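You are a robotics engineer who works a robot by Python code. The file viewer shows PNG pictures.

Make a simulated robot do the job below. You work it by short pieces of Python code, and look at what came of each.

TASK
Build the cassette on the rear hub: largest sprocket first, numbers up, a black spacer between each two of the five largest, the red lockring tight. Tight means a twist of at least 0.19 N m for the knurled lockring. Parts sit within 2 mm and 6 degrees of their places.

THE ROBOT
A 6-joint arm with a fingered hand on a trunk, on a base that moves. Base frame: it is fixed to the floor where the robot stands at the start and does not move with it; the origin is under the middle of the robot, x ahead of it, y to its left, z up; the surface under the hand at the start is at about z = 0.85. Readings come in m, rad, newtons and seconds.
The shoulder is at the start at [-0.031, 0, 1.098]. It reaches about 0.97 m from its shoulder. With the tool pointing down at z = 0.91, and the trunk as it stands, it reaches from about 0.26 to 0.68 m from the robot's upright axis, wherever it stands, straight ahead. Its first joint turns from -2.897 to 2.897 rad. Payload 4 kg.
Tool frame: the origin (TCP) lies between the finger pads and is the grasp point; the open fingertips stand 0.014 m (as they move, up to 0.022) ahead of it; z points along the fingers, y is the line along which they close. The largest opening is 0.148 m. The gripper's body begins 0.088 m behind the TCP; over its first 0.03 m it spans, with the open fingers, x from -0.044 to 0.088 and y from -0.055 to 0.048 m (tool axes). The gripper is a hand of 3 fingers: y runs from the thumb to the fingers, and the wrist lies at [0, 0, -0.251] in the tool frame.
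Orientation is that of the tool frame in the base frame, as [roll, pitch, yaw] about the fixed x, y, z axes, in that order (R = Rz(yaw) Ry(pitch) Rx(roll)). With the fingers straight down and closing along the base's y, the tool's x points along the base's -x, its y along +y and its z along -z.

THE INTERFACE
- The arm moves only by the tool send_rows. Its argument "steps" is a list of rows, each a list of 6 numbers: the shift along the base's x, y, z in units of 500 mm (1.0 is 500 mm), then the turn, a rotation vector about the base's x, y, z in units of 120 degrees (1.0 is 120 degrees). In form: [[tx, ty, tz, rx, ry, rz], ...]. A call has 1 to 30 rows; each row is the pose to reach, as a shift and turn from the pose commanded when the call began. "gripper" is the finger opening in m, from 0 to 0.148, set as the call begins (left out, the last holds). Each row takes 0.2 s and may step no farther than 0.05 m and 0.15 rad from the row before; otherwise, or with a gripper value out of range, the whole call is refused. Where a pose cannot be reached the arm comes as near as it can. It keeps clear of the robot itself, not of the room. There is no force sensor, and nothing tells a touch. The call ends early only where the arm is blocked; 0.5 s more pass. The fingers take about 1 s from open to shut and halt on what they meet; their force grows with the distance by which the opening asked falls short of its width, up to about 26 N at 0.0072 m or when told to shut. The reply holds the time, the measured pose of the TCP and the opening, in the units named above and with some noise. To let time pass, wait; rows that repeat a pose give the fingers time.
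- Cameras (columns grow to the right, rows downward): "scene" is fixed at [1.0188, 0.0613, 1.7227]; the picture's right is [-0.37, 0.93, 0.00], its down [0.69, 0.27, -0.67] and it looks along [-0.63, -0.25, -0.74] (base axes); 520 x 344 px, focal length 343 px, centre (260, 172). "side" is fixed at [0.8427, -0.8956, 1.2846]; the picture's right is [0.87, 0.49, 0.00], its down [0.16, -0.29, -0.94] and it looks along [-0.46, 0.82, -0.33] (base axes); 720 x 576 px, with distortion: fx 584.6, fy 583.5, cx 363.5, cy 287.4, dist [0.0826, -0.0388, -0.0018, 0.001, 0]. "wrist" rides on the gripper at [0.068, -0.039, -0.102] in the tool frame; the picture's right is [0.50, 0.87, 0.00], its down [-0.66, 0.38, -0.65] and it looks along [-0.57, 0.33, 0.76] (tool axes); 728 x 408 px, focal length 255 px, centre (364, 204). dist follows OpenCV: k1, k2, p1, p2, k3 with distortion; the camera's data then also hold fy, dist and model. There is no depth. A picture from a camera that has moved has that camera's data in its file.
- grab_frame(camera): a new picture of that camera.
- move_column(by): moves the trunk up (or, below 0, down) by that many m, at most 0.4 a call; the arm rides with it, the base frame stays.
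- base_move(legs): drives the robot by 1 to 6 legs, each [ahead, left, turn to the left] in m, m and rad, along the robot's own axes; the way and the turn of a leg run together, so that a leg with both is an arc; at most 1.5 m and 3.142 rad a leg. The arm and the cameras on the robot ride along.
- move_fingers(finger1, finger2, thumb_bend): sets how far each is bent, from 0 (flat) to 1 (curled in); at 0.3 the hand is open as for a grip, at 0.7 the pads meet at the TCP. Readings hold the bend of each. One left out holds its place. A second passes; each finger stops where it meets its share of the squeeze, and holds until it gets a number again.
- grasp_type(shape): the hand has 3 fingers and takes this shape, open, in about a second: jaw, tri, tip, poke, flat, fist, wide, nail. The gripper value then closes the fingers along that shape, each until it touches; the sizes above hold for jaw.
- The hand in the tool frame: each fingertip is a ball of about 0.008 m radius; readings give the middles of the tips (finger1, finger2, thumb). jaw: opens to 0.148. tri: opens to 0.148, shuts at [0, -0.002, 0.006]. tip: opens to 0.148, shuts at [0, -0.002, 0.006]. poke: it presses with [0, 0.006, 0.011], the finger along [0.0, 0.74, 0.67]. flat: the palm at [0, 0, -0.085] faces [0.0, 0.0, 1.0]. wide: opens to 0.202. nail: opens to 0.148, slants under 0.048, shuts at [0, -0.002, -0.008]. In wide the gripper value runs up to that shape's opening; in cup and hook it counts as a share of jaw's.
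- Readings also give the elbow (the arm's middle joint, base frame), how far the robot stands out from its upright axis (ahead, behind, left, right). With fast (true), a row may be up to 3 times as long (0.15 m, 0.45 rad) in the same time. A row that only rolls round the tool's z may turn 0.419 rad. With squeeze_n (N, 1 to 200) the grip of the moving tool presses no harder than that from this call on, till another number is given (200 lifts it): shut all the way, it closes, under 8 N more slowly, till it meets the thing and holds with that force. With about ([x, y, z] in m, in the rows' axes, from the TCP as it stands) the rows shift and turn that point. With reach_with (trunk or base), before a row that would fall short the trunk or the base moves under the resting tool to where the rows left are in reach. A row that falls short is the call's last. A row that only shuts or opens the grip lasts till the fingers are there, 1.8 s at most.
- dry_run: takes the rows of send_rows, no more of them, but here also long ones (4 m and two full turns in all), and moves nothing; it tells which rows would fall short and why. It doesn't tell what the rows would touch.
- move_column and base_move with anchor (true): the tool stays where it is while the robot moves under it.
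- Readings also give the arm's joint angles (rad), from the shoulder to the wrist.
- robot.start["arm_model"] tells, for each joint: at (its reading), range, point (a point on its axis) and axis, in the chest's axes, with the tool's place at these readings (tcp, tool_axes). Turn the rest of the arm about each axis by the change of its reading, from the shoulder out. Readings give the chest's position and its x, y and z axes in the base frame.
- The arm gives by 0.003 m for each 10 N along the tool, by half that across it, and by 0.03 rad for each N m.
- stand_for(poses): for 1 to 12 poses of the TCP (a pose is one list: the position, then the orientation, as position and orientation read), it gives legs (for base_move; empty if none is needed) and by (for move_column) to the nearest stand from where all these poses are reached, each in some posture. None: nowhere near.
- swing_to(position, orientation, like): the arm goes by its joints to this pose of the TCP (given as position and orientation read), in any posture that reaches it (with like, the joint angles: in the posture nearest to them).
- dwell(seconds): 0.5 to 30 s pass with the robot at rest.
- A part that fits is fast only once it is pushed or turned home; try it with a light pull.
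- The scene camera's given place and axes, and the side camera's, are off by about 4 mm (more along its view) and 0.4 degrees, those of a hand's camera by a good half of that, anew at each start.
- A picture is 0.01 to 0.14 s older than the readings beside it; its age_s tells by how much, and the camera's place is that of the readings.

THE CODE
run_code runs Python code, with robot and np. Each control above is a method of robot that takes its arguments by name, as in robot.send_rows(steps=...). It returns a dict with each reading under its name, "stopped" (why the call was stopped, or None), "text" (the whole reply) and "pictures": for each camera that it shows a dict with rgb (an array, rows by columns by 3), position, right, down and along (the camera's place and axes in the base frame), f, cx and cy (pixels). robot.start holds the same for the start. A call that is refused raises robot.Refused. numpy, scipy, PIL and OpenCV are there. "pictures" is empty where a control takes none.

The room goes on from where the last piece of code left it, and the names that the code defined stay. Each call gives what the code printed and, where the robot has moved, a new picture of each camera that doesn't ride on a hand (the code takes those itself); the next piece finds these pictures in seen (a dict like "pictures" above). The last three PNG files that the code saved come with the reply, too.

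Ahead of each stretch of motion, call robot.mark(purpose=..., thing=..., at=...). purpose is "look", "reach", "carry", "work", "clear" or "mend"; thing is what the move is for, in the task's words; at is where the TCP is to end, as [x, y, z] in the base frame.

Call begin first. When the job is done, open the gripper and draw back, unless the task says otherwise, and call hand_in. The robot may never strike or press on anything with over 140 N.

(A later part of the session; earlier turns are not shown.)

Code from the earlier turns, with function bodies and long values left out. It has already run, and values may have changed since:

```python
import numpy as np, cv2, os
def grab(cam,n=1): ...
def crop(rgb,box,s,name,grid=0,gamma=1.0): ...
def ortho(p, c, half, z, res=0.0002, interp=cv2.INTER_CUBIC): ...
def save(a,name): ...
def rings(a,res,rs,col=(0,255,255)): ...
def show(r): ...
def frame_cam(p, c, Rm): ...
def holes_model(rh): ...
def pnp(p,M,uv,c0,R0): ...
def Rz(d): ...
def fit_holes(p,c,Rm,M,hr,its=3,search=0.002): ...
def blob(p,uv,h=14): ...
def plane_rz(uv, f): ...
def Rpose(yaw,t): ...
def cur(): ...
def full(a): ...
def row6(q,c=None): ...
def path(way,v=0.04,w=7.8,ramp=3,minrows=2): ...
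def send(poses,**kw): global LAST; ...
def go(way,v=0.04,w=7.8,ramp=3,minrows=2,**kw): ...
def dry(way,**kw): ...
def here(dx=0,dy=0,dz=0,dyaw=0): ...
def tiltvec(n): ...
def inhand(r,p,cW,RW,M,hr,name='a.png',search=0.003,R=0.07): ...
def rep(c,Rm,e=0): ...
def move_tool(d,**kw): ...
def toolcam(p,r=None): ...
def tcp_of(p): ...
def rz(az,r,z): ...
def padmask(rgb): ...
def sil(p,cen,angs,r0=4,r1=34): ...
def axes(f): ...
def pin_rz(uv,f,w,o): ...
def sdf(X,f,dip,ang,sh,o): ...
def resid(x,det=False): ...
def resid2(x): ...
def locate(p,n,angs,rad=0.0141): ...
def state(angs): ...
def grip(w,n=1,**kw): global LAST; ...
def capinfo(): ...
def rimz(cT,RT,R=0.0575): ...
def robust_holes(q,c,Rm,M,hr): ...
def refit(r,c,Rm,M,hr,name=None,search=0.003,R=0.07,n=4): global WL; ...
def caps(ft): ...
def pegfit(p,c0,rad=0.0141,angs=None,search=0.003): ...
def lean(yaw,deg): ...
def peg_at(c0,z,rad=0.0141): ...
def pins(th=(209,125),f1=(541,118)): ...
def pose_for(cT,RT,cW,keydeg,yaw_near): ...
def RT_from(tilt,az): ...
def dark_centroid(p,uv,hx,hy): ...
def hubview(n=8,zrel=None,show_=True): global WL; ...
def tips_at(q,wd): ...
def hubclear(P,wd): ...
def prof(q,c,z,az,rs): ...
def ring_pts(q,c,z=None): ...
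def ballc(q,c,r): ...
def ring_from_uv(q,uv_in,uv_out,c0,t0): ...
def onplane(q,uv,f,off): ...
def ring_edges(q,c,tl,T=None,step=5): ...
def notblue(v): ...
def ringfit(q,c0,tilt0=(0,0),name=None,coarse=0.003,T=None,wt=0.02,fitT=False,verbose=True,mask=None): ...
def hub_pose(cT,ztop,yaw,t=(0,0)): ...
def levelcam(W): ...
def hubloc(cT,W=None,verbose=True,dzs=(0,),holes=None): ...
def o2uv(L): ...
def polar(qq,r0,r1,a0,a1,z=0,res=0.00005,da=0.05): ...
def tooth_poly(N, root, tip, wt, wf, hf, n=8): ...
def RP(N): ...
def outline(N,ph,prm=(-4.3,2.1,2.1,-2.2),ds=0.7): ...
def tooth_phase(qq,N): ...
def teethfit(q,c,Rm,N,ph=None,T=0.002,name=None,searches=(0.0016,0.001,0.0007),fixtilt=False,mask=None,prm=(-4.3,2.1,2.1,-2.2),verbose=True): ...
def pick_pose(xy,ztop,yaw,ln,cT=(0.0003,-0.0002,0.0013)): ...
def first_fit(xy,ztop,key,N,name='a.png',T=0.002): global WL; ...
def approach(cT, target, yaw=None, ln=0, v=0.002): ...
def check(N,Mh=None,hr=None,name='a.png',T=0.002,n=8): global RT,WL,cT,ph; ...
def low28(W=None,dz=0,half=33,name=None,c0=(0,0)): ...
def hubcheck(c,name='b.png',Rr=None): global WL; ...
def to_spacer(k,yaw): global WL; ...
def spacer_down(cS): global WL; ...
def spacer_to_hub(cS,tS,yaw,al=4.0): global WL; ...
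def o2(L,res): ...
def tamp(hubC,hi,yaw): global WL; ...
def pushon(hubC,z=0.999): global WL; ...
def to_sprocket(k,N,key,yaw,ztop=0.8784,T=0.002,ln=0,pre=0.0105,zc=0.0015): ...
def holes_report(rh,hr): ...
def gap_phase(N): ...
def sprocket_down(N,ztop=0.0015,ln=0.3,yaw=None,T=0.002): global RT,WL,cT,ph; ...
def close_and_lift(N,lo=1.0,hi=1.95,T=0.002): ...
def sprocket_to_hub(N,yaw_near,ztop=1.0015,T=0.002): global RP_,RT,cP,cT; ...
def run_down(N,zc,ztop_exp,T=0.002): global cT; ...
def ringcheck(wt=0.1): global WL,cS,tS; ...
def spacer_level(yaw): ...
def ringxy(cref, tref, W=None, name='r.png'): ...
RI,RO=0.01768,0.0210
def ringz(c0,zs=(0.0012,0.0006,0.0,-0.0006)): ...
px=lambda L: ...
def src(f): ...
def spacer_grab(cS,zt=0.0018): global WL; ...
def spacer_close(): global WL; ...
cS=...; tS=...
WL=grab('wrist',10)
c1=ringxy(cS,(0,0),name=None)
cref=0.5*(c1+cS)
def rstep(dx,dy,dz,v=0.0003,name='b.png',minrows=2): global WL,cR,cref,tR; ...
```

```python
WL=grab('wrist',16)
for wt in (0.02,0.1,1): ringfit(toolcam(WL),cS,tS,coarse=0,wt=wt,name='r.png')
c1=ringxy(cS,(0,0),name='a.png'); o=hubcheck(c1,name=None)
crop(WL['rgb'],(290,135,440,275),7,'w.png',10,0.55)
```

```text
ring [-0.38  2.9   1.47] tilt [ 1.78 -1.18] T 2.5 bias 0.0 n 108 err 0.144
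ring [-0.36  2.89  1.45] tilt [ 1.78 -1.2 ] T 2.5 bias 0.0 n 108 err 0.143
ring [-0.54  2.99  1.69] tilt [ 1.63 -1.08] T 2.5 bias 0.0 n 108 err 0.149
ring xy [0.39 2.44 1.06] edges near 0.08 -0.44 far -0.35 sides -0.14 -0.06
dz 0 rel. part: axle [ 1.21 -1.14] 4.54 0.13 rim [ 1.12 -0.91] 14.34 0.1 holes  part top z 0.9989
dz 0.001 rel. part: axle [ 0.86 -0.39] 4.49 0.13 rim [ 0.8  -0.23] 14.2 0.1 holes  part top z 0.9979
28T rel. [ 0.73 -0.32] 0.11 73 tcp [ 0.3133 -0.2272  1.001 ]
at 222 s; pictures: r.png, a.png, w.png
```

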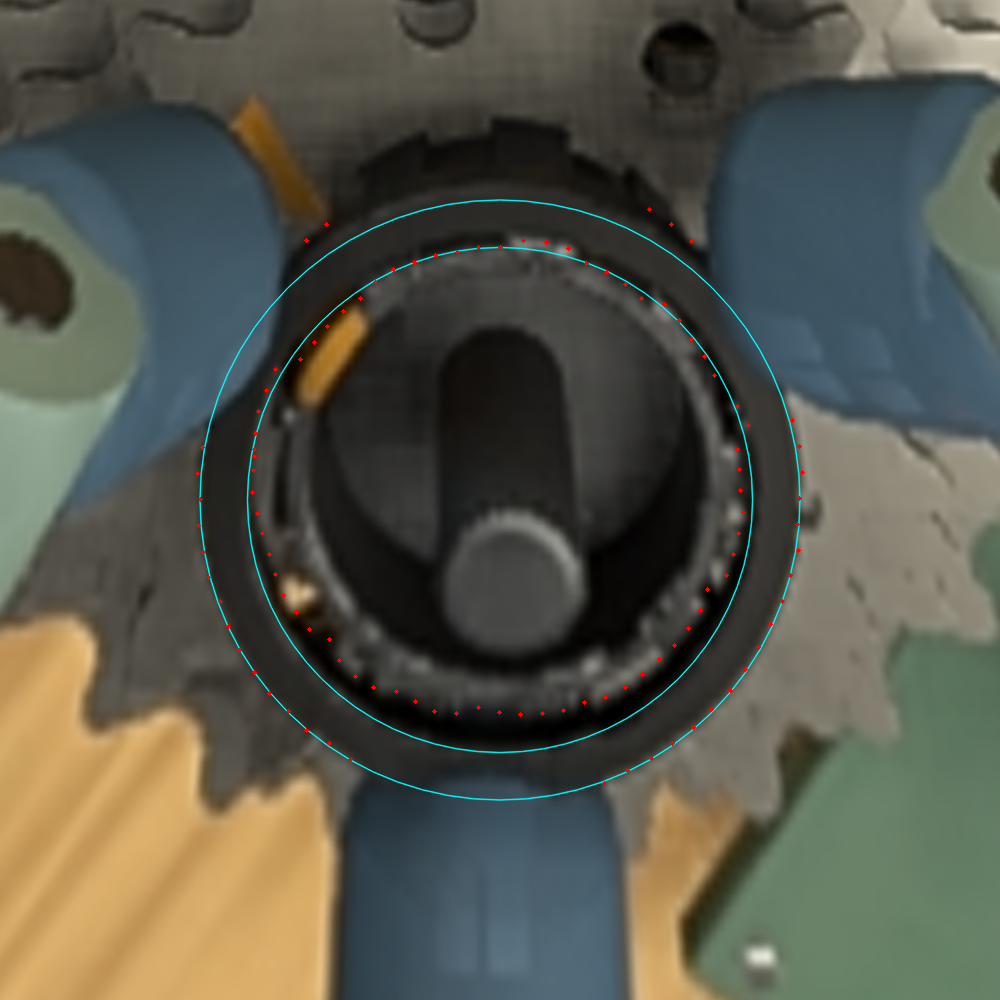

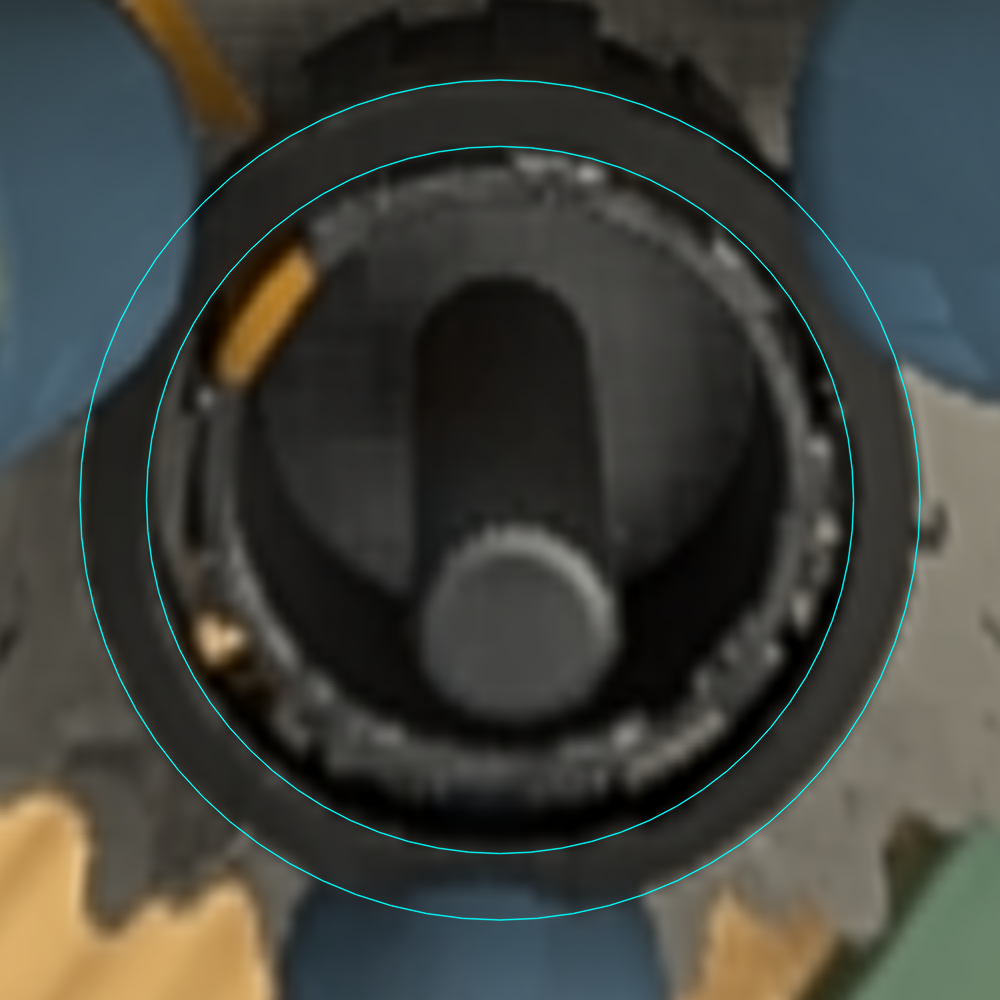

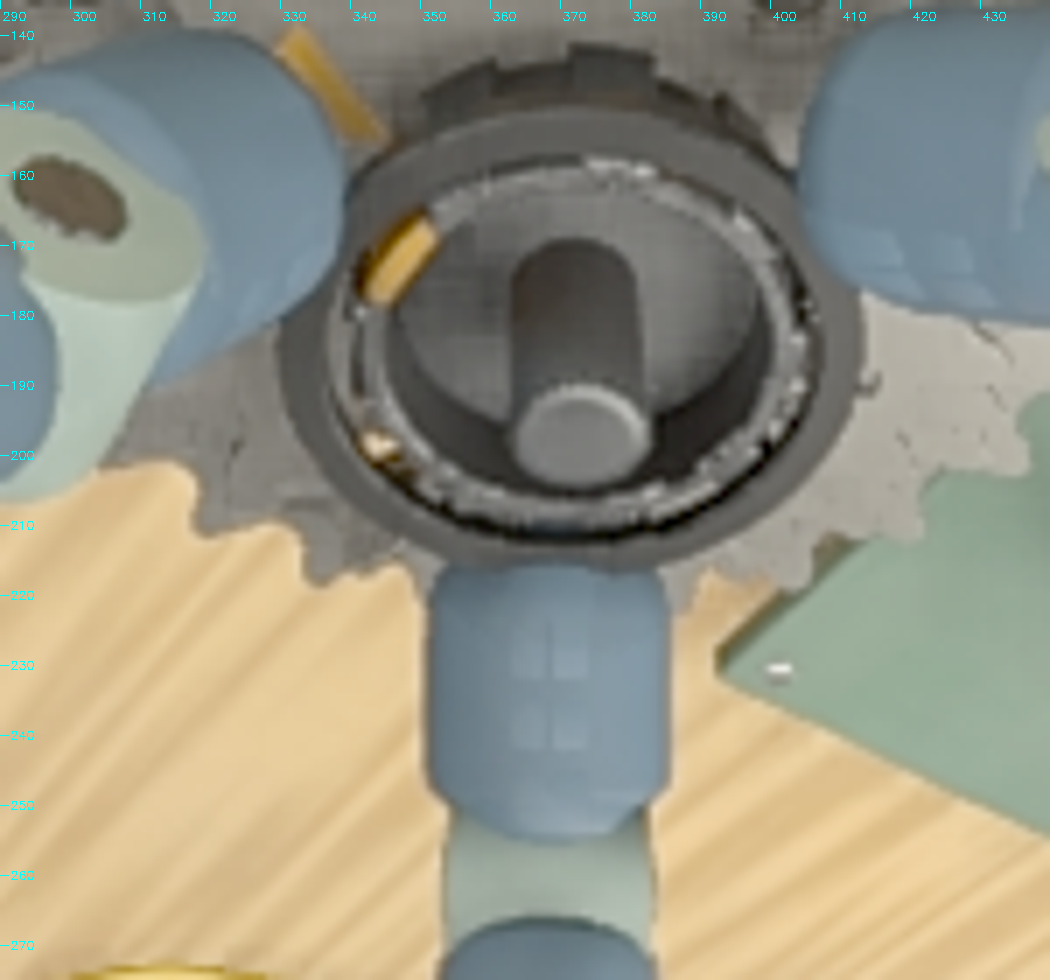

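```python
cref=0.5*(c1+np.array([0.3,2.44,1.06])/1000); o=rstep(0.2,-0.13,0,minrows=3); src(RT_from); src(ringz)
```

```text
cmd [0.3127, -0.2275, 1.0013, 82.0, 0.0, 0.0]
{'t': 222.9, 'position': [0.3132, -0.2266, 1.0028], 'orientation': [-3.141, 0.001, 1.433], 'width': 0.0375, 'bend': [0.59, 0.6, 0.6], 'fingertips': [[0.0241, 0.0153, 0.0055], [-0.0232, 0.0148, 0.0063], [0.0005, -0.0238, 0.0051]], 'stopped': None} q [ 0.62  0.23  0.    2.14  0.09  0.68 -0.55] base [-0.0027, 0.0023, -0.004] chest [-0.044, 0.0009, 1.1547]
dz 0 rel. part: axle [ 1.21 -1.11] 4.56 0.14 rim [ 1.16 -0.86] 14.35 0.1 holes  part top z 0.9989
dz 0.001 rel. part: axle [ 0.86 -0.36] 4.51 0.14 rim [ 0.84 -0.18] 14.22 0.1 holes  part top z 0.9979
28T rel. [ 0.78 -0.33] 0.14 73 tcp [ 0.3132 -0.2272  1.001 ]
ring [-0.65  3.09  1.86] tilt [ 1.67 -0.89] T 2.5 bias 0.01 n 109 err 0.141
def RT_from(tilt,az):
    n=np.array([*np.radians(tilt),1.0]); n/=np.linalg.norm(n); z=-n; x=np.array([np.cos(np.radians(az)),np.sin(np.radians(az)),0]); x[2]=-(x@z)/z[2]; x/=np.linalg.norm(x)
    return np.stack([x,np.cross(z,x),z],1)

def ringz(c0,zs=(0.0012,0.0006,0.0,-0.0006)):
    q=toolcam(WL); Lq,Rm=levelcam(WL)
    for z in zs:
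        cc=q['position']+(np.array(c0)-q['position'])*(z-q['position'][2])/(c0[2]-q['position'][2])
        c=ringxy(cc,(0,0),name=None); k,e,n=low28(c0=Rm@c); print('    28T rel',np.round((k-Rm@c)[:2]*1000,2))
at 223 s; pictures: scene, side, b.png
```

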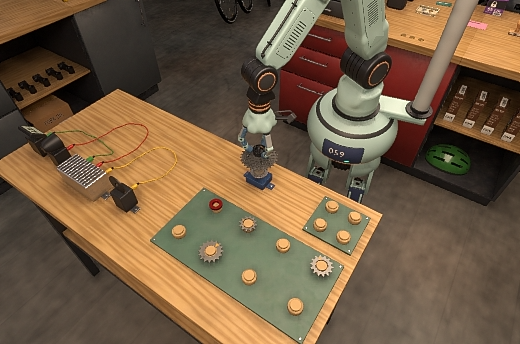

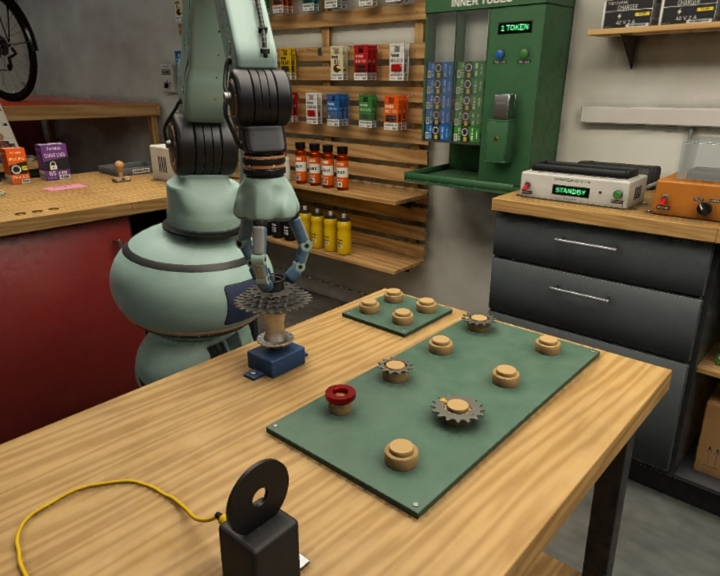

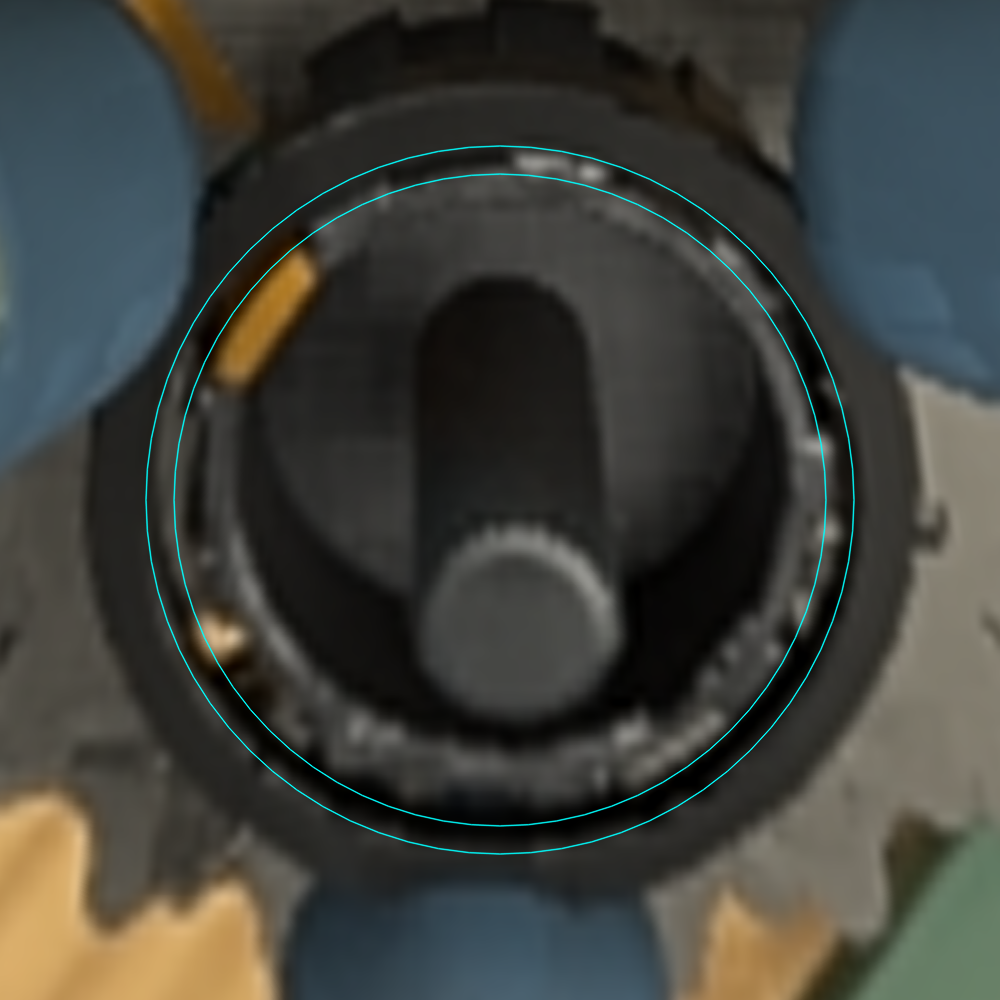

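```python
W0=WL; o=rstep(0.2,-0.15,0,minrows=2); c1=ringxy(cS,(0,0),name=None)
```

```text
cmd [0.3129, -0.2276, 1.0013, 82.0, 0.0, 0.0]
{'t': 223.5, 'position': [0.3142, -0.2291, 1.0008], 'orientation': [-3.141, 0.001, 1.431], 'width': 0.0375, 'bend': [0.59, 0.6, 0.6], 'fingertips': [[0.0241, 0.0153, 0.0055], [-0.0232, 0.0148, 0.0063], [0.0005, -0.0238, 0.0051]], 'stopped': None} q [ 0.62  0.23  0.    2.14  0.09  0.69 -0.55] base [-0.0027, 0.0023, -0.004] chest [-0.0439, 0.0009, 1.1547]
dz 0 rel. part: axle [ 0.8 -0.2] 4.55 0.13 rim [0.8  0.14] 14.35 0.07 holes  part top z 0.9989
dz 0.001 rel. part: axle [0.45 0.54] 4.51 0.13 rim [0.48 0.82] 14.21 0.07 holes  part top z 0.9979
28T rel. [0.32 0.58] 0.12 78 tcp [ 0.3147 -0.2276  1.0002]
ring [0.18 2.74 1.33] tilt [ 0.53 -0.53] T 2.5 bias -0.02 n 109 err 0.113
ring xy [0.45 2.46 1.06] edges near -0.16 -0.41 far -0.34 sides -0.14 -0.14
at 224 s; pictures: scene, side, b.png
```

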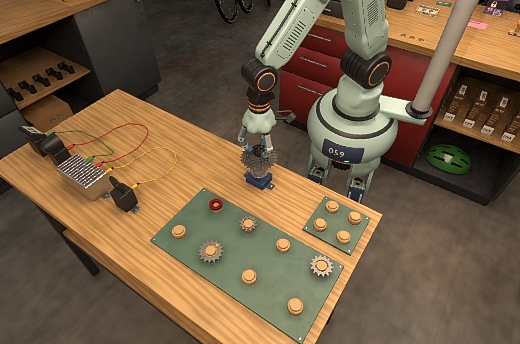

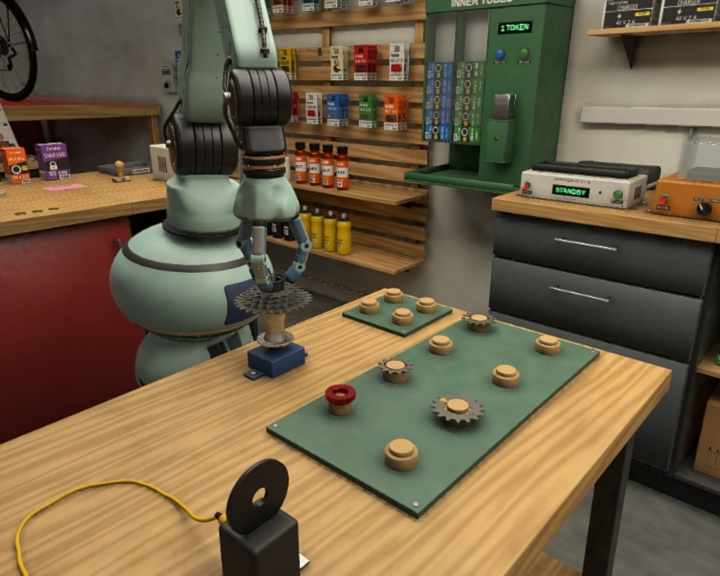

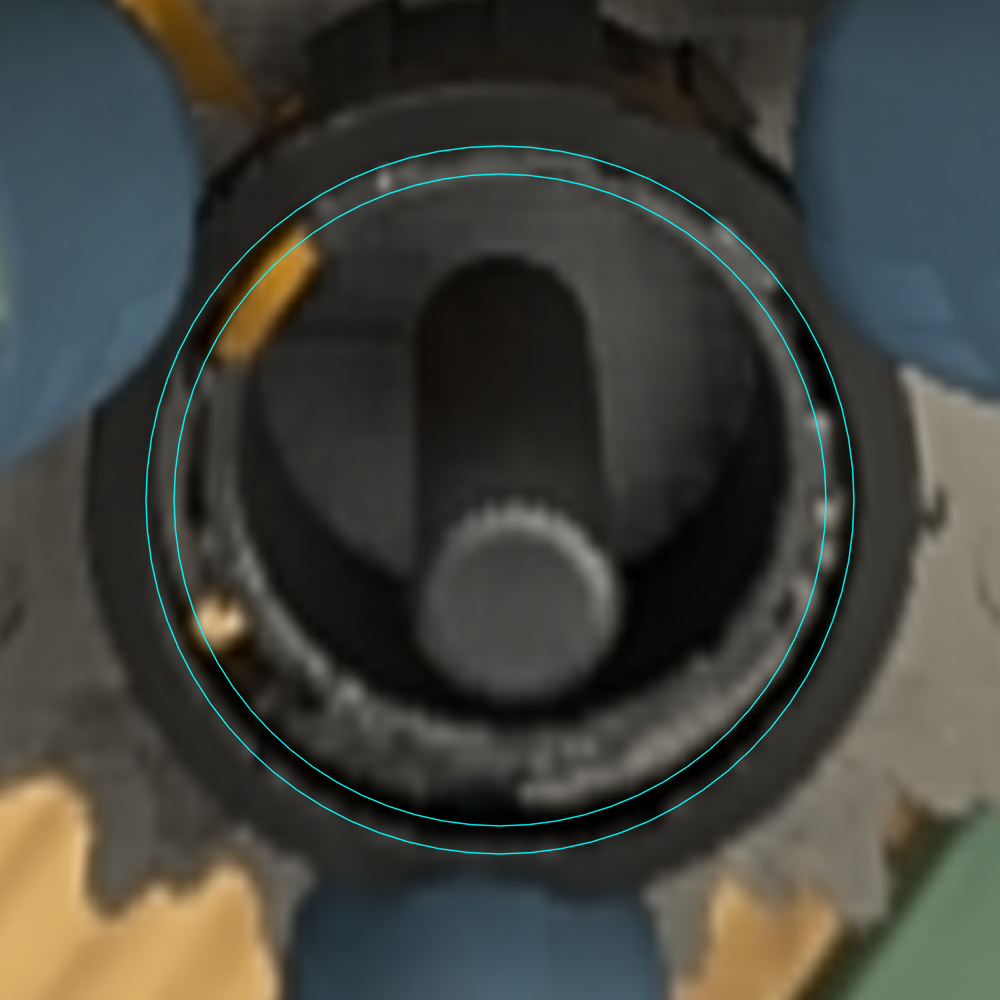

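```python
cref=np.array([0.25,2.62,1.3])/1000; o=rstep(0.08,0.25,0,minrows=1); c1=ringxy(cref,(0,0),name=None)
```

```text
cmd [0.313, -0.2274, 1.0013, 82.0, 0.0, 0.0]
{'t': 224.2, 'position': [0.3155, -0.2278, 1.0012], 'orientation': [-3.141, 0.001, 1.433], 'width': 0.0375, 'bend': [0.59, 0.6, 0.6], 'fingertips': [[0.0241, 0.0153, 0.0055], [-0.0232, 0.0148, 0.0063], [0.0005, -0.0238, 0.0051]], 'stopped': None} q [ 0.62  0.23  0.    2.14  0.09  0.68 -0.55] base [-0.0027, 0.0023, -0.004] chest [-0.0439, 0.0009, 1.1547]
dz 0 rel. part: axle [ 0.17 -1.06] 4.52 0.09 rim [ 0.07 -0.73] 14.32 0.08 holes  part top z 0.9986
dz 0.001 rel. part: axle [-0.18 -0.3 ] 4.47 0.09 rim [-0.24 -0.04] 14.18 0.08 holes  part top z 0.9976
28T rel. [-0.16 -0.24] 0.11 73 tcp [ 0.3142 -0.2267  1.0015]
ring [-0.08  2.88  1.36] tilt [ 1.42 -1.14] T 2.5 bias 0.01 n 110 err 0.157
ring xy [0.26 2.59 1.3 ] edges near -0.1 -0.48 far -0.32 sides -0.1 -0.1
at 224 s; pictures: scene, side, b.png
```

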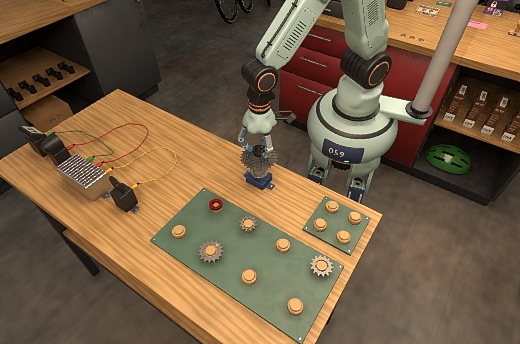

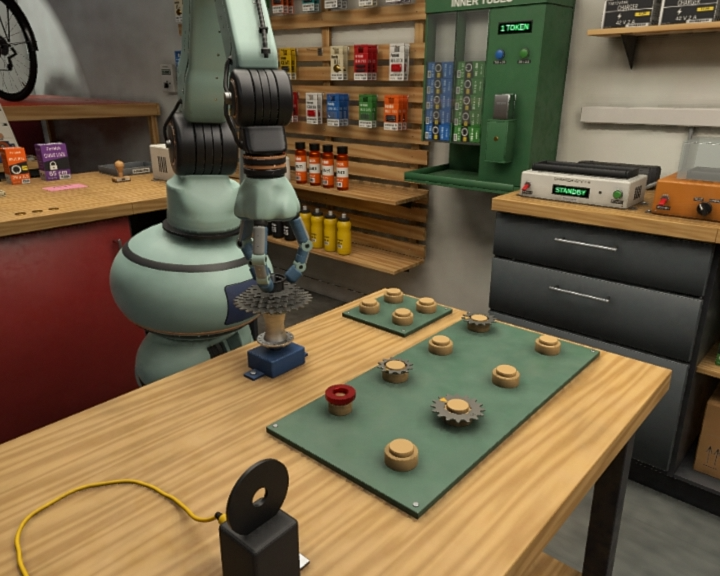

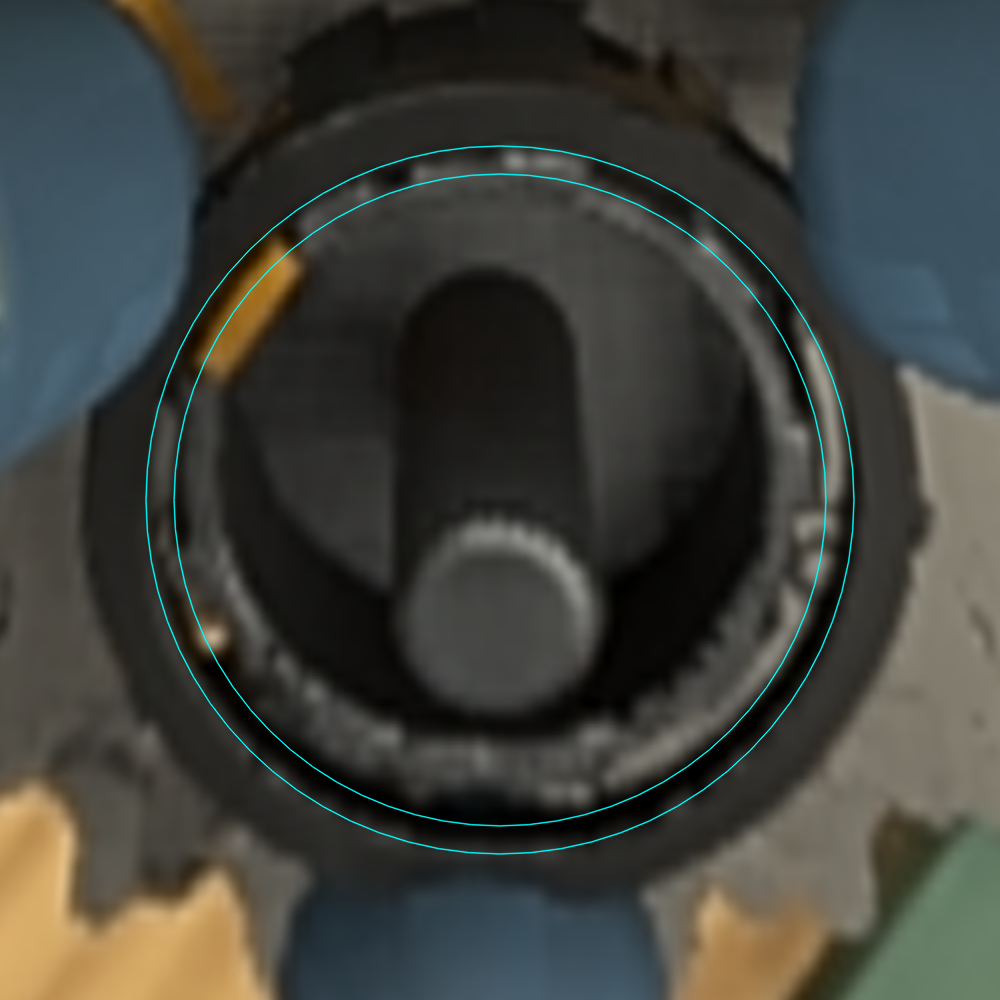

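```python
TT=np.array([0.54,0.84,0,0,0,0])/1000; RR=np.array([0.84,-0.54,0,0,0,0])/1000
c0=cur(); r=send([c0-0.45*TT,c0-0.25*TT]); show(r); o=hubcheck(cref); cR,tR=ringfit(toolcam(WL),cS,tS,coarse=0,wt=0.1); c1=ringxy(cref,(0,0),name=None)
```

```text
{'t': 224.6, 'position': [0.3155, -0.2279, 1.0012], 'orientation': [-3.141, 0.001, 1.433], 'width': 0.0375, 'bend': [0.59, 0.6, 0.6], 'fingertips': [[0.0241, 0.0153, 0.0055], [-0.0232, 0.0148, 0.0063], [0.0005, -0.0251, 0.0045]], 'stopped': None} q [ 0.62  0.23  0.    2.14  0.09  0.68 -0.55] base [-0.0027, 0.0023, -0.004] chest [-0.044, 0.0009, 1.1547]
dz 0 rel. part: axle [ 0.29 -0.77] 4.58 0.13 rim [ 0.17 -0.5 ] 14.35 0.11 holes  part top z 0.9986
dz 0.001 rel. part: axle [-0.06 -0.02] 4.53 0.13 rim [-0.14  0.18] 14.22 0.11 holes  part top z 0.9976
28T rel. [-0.1   0.01] 0.14 73 tcp [ 0.3142 -0.2268  1.0015]
ring [-0.05  2.83  1.39] tilt [ 1.17 -0.73] T 2.5 bias 0.02 n 110 err 0.149
ring xy [0.24 2.57 1.3 ] edges near -0.07 -0.5 far -0.3 sides -0.08 -0.08
at 225 s; pictures: scene, side, b.png
```

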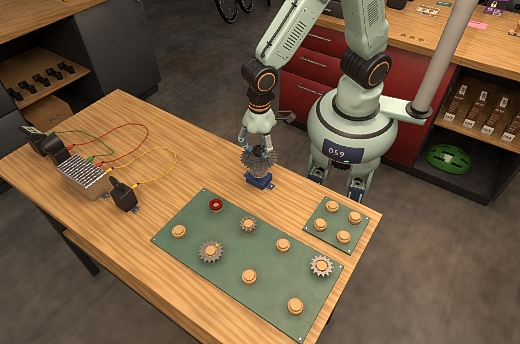

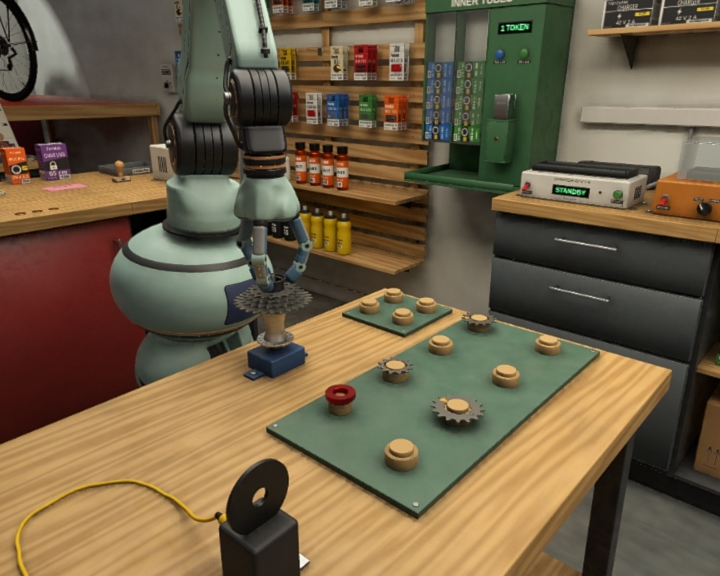

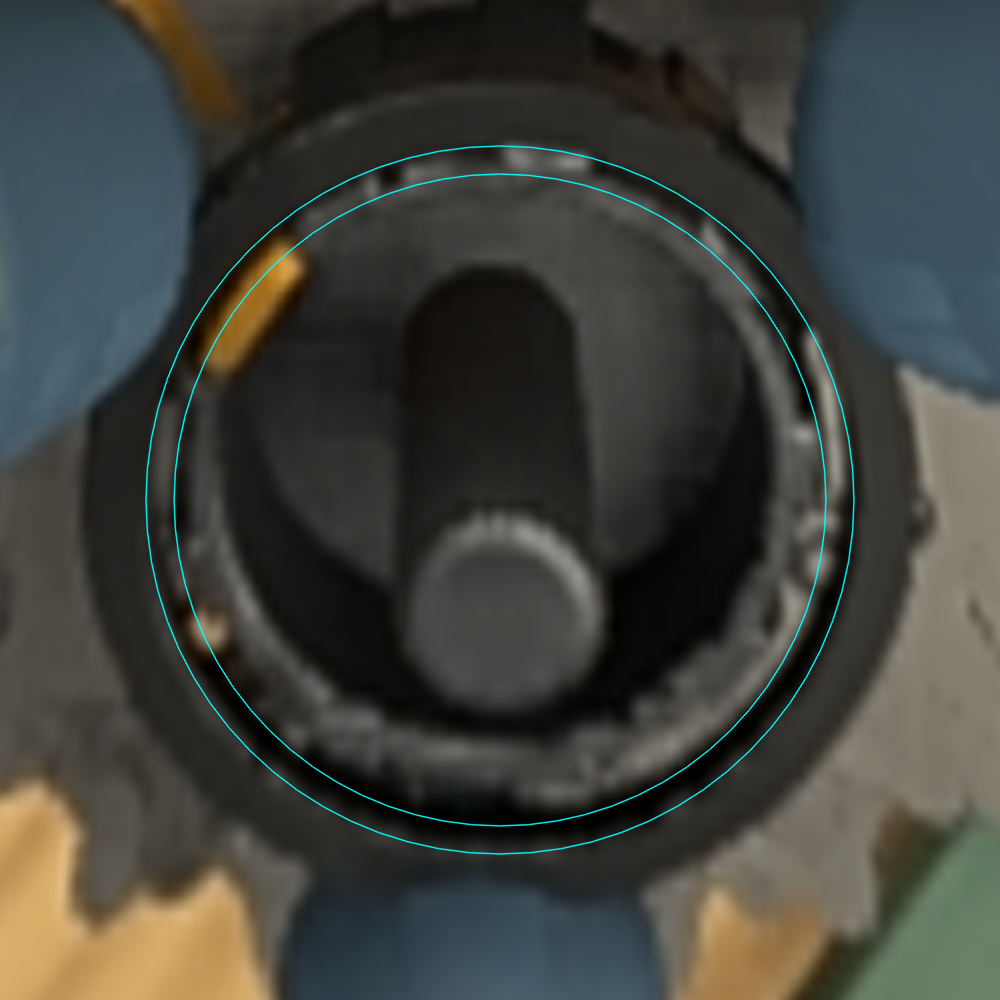

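```python
o=rstep(0.0,0.03,-1.6,v=0.0006)
```

```text
cmd [0.3129, -0.2276, 0.9997, 82.0, 0.0, 0.0]
{'t': 225.3, 'position': [0.3159, -0.2265, 1.0011], 'orientation': [-3.141, 0.001, 1.433], 'width': 0.0378, 'bend': [0.6, 0.6, 0.6], 'fingertips': [[0.0236, 0.0136, 0.0049], [-0.0232, 0.0148, 0.0063], [-0.0001, -0.0261, 0.006]], 'stopped': None} q [ 0.62  0.24  0.    2.14  0.09  0.68 -0.55] base [-0.0027, 0.0023, -0.004] chest [-0.0439, 0.0008, 1.1547]
dz 0 rel. part: axle [ 0.03 -0.31] 4.5 0.11 rim [-0.07  0.05] 14.3 0.1 holes  part top z 0.997
dz 0.001 rel. part: axle [-0.32  0.45] 4.45 0.11 rim [-0.39  0.74] 14.16 0.09 holes  part top z 0.996
28T rel. [-0.23  0.14] 0.16 73 tcp [ 0.3141 -0.2274  1.0002]
ring [-0.91  2.63  1.74] tilt [1.79 0.11] T 2.5 bias -0.02 n 108 err 0.171
at 225 s; pictures: scene, side, b.png
```

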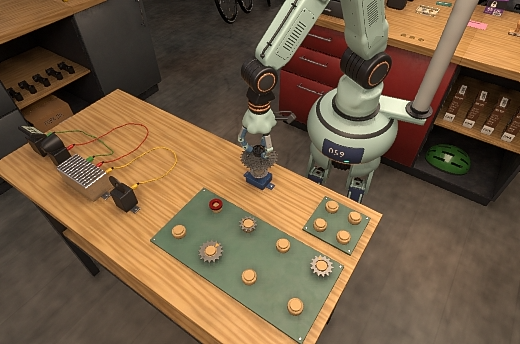

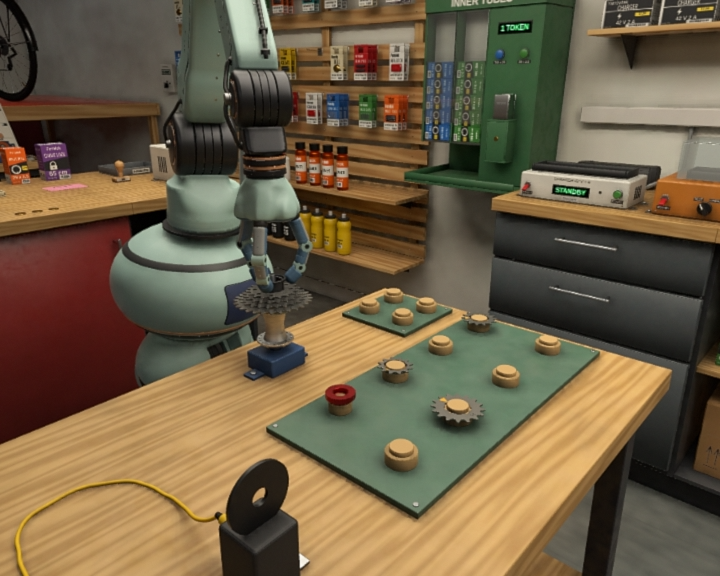

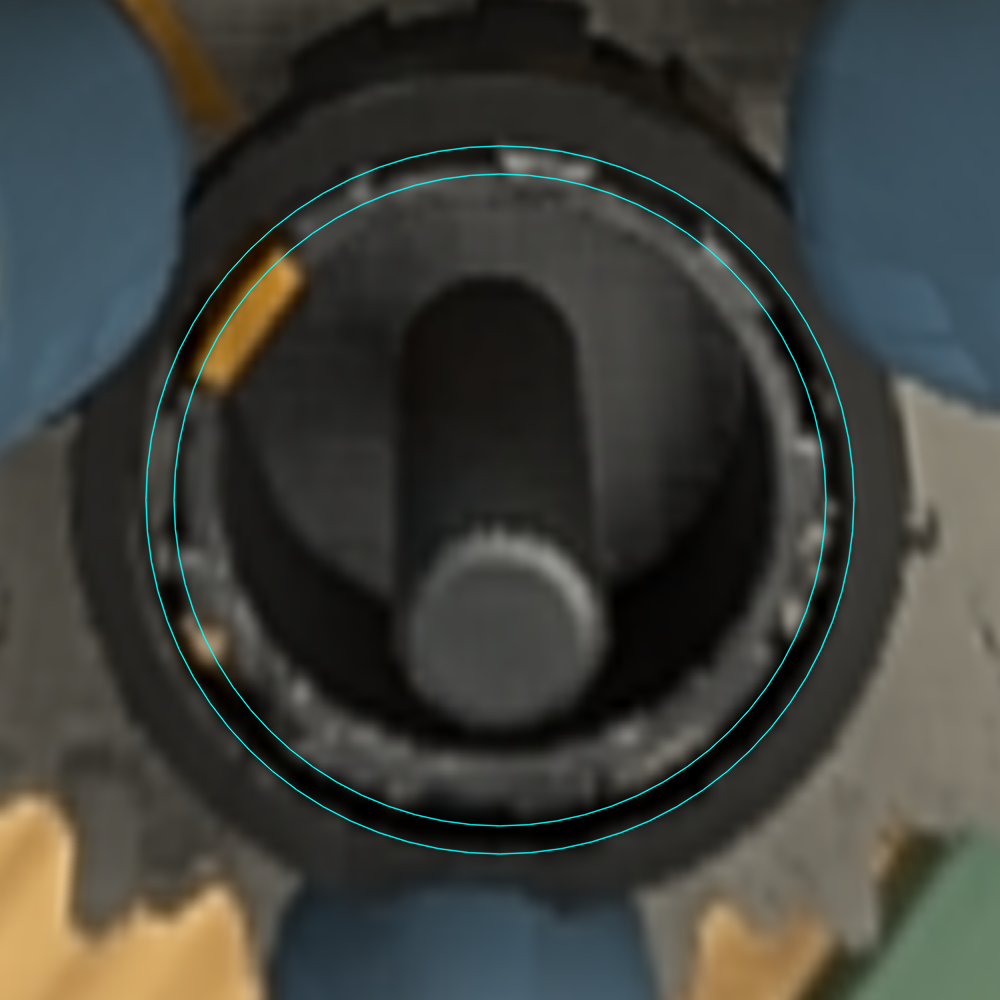

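```python
WL=grab('wrist',20)
c1=ringxy(np.array([0.45,1.95,1.1])/1000,(0,0),name=None); o=hubcheck(c1,name=None)
q=frame_cam(toolcam(WL),c1,RT_from((0,0),-30)); a=ortho(q,(0,0),0.025,0,0.00005).astype(float); a=(255*np.clip(a/150,0,1)**0.8).astype(np.uint8); save(rings(a.copy(),0.00005,[RI,RO]),'a.png'); save(a,'b.png')
D=grab('side',10); crop(D['rgb'],(235,245,315,315),12,'d.png',10,0.6)
```

```text
ring xy [0.09 2.18 1.1 ] edges near 0.3 -0.57 far -0.04 sides -0.02 -0.16
dz 0 rel. part: axle [ 0.49 -0.21] 4.5 0.11 rim [0.39 0.14] 14.3 0.1 holes  part top z 0.9972
dz 0.001 rel. part: axle [0.14 0.54] 4.45 0.11 rim [0.07 0.83] 14.16 0.09 holes  part top z 0.9962
28T rel. [0.23 0.24] 0.15 73 tcp [ 0.3141 -0.2274  1.0002]
at 225 s; pictures: a.png, b.png, d.png
```

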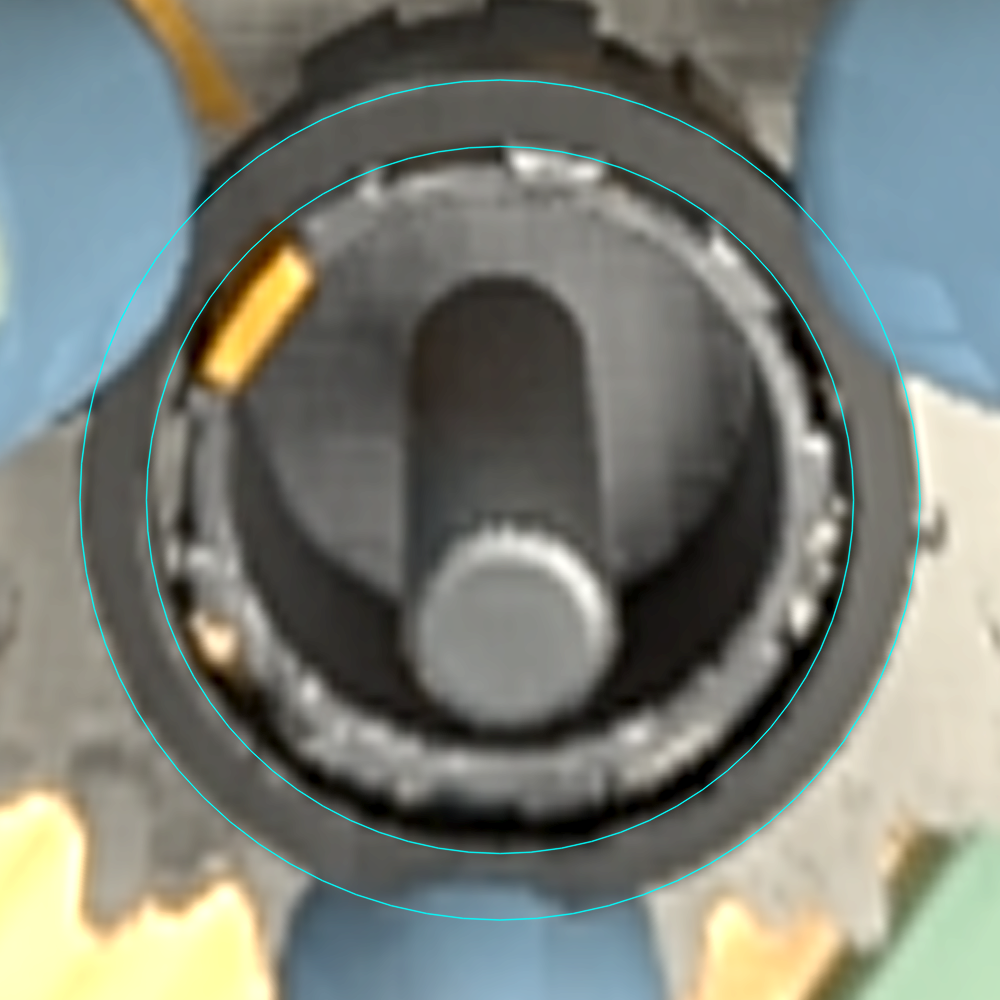

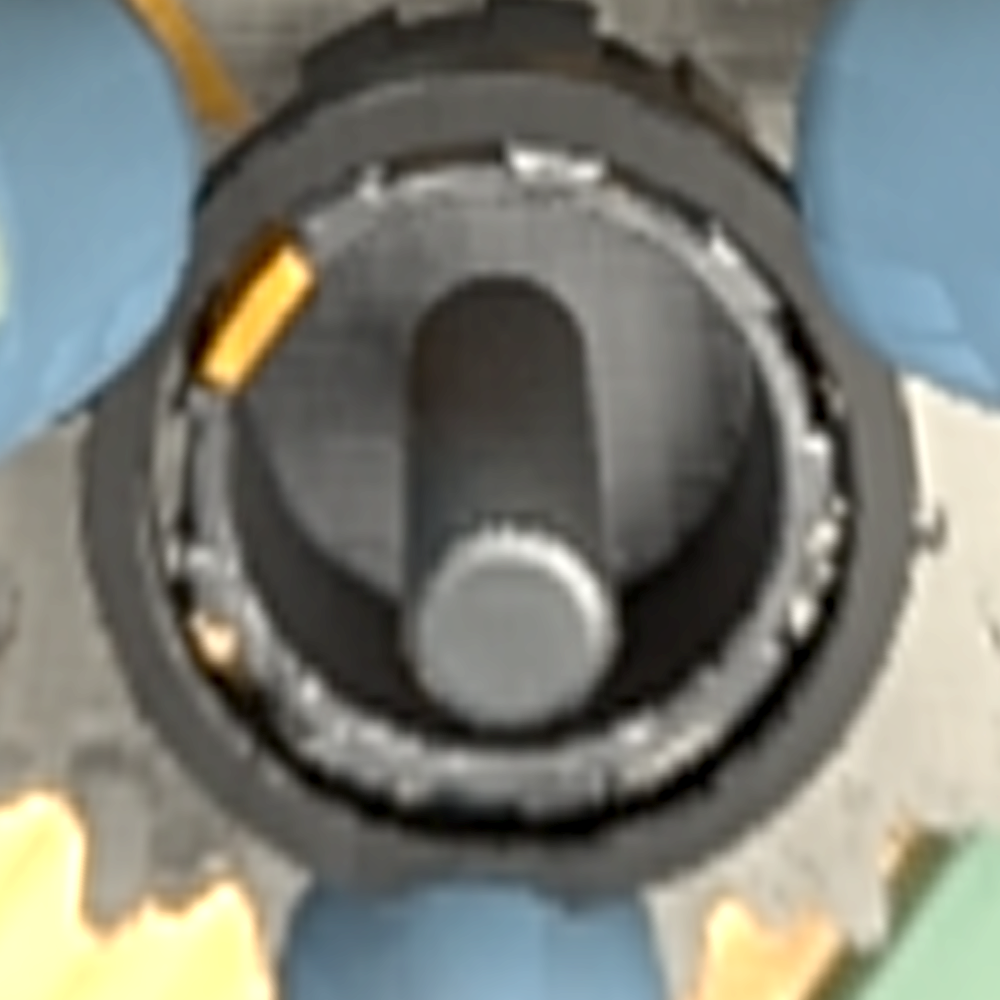

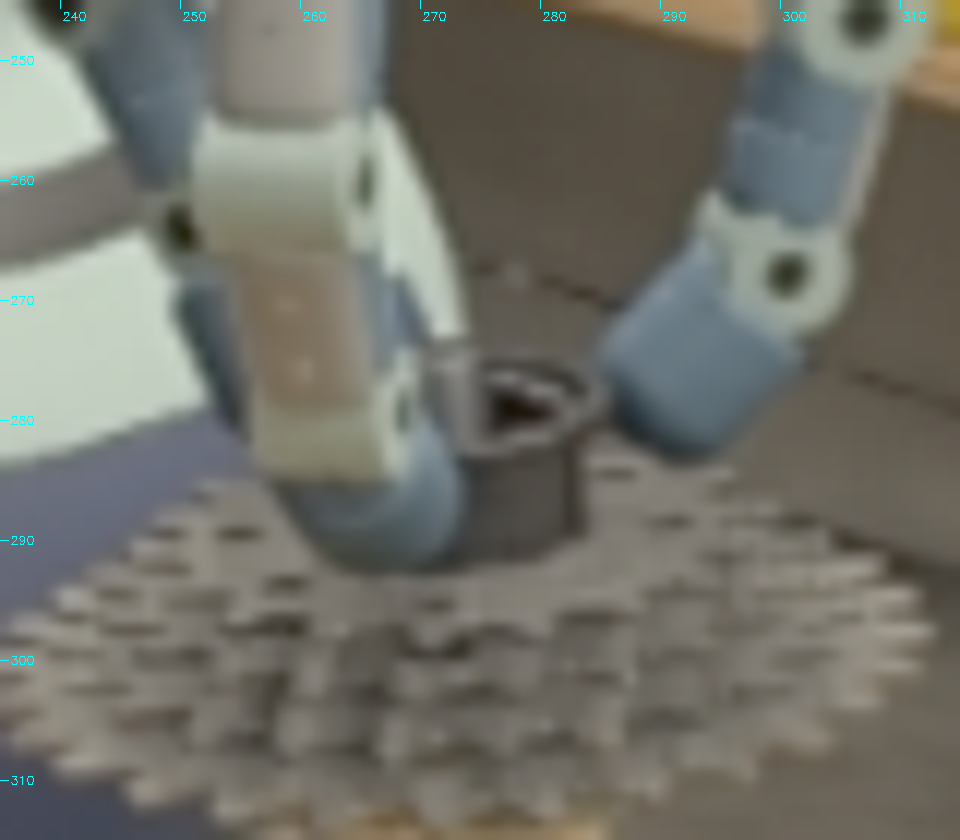

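```python
def rview(c0,name='a.png'):
    global WL,c1
    WL=grab('wrist',16); c1=ringxy(c0,(0,0),name=None); o=hubcheck(c1,name=None)
    q=frame_cam(toolcam(WL),c1,RT_from((0,0),-30)); a=ortho(q,(0,0),0.025,0,0.00005).astype(float); a=(255*np.clip(a/150,0,1)**0.8).astype(np.uint8); save(rings(a.copy(),0.00005,[RI,RO]),name)
go([here(dz=-0.0005)+0.35*RR+0.03*TT],v=0.0003,ramp=1); rview(c1)
```

```text
cmd [0.3132, -0.2277, 0.9992, 82.0, 0.0, 0.0]
{'t': 226.0, 'position': [0.314, -0.2283, 0.999], 'orientation': [-3.141, 0.001, 1.433], 'width': 0.0378, 'bend': [0.6, 0.6, 0.6], 'fingertips': [[0.0236, 0.0136, 0.0049], [-0.0244, 0.0138, 0.0053], [-0.0001, -0.0261, 0.006]], 'stopped': None} q [ 0.62  0.24  0.    2.14  0.09  0.68 -0.55] base [-0.0027, 0.0023, -0.004] chest [-0.0439, 0.0008, 1.1547]
ring xy [-0.21  2.41  1.1 ] edges near 0.53 -0.56 far -0.03 sides 0.04 -0.12
dz 0 rel. part: axle [0.27 0.07] 4.56 0.1 rim [0.13 0.39] 14.35 0.11 holes  part top z 0.9967
dz 0.001 rel. part: axle [-0.08  0.84] 4.51 0.1 rim [-0.18  1.09] 14.21 0.11 holes  part top z 0.9957
28T rel. [-0.11  0.71] 0.12 73 tcp [ 0.3137 -0.2274  0.9975]
at 226 s; pictures: scene, side, a.png
```

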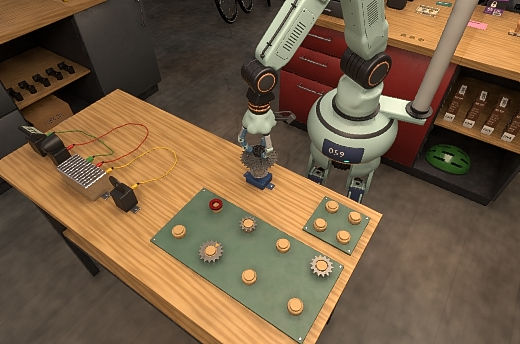

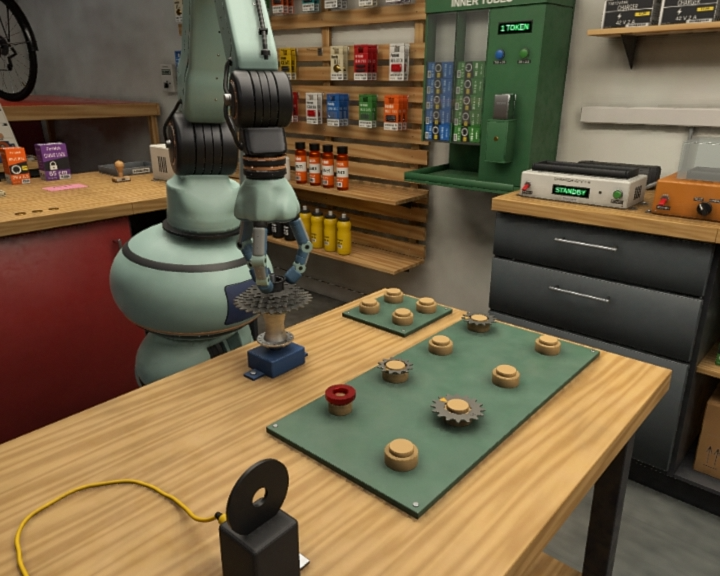

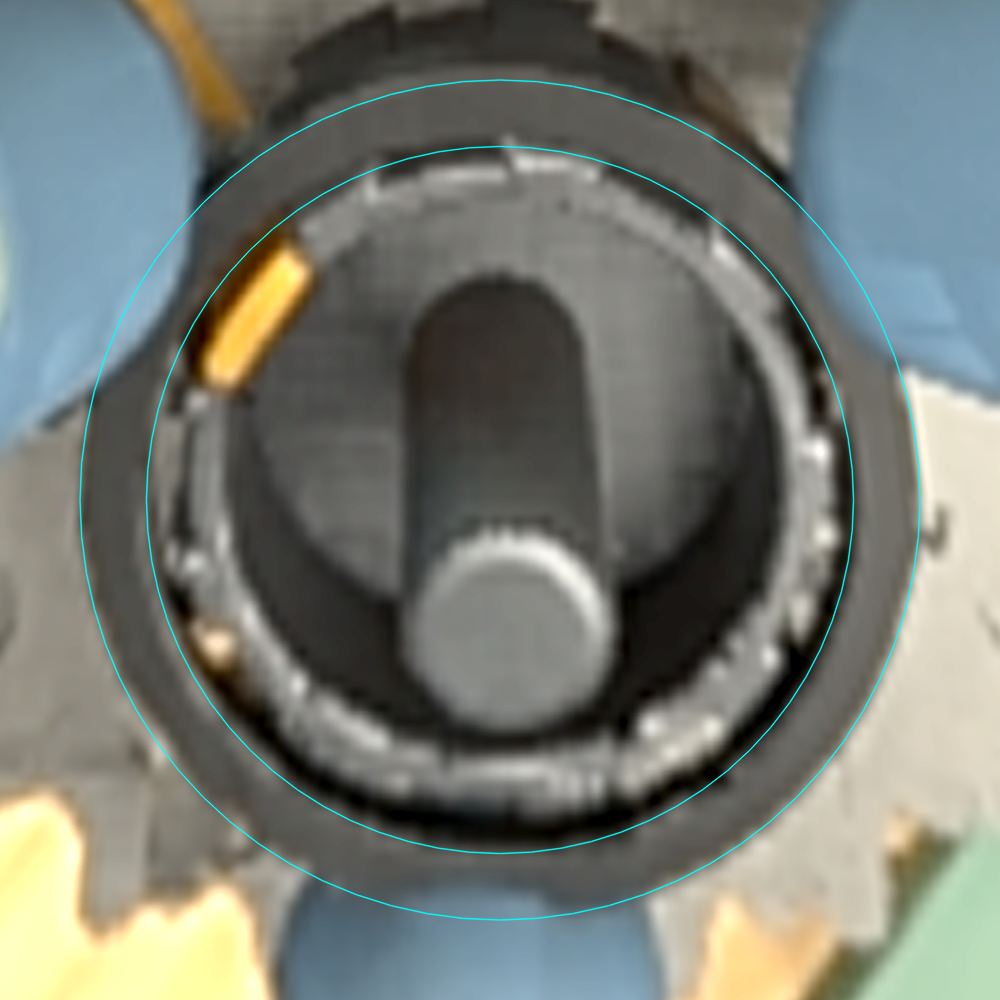

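```python
go([here()+0.45*RR-0.15*TT],v=0.00025,ramp=1); rview(c1)
```

```text
cmd [0.3135, -0.2281, 0.9992, 82.0, 0.0, 0.0]
{'t': 226.8, 'position': [0.3156, -0.2289, 0.9998], 'orientation': [-3.141, 0.001, 1.433], 'width': 0.0379, 'bend': [0.6, 0.6, 0.6], 'fingertips': [[0.0236, 0.0136, 0.0049], [-0.0233, 0.0138, 0.0066], [-0.0001, -0.0261, 0.006]], 'stopped': None} q [ 0.62  0.24  0.    2.14  0.09  0.68 -0.55] base [-0.0027, 0.0023, -0.004] chest [-0.044, 0.001, 1.1547]
ring xy [0.14 2.2  1.1 ] edges near 0.32 -0.43 far -0.12 sides -0.11 -0.02
dz 0 rel. part: axle [0.08 0.38] 4.56 0.1 rim [0.09 0.65] 14.33 0.11 holes  part top z 0.9967
dz 0.001 rel. part: axle [-0.27  1.13] 4.51 0.1 rim [-0.23  1.33] 14.19 0.1 holes  part top z 0.9957
28T rel. [-0.2   0.92] 0.13 76 tcp [ 0.3156 -0.2278  0.9991]
at 227 s; pictures: scene, side, a.png
```

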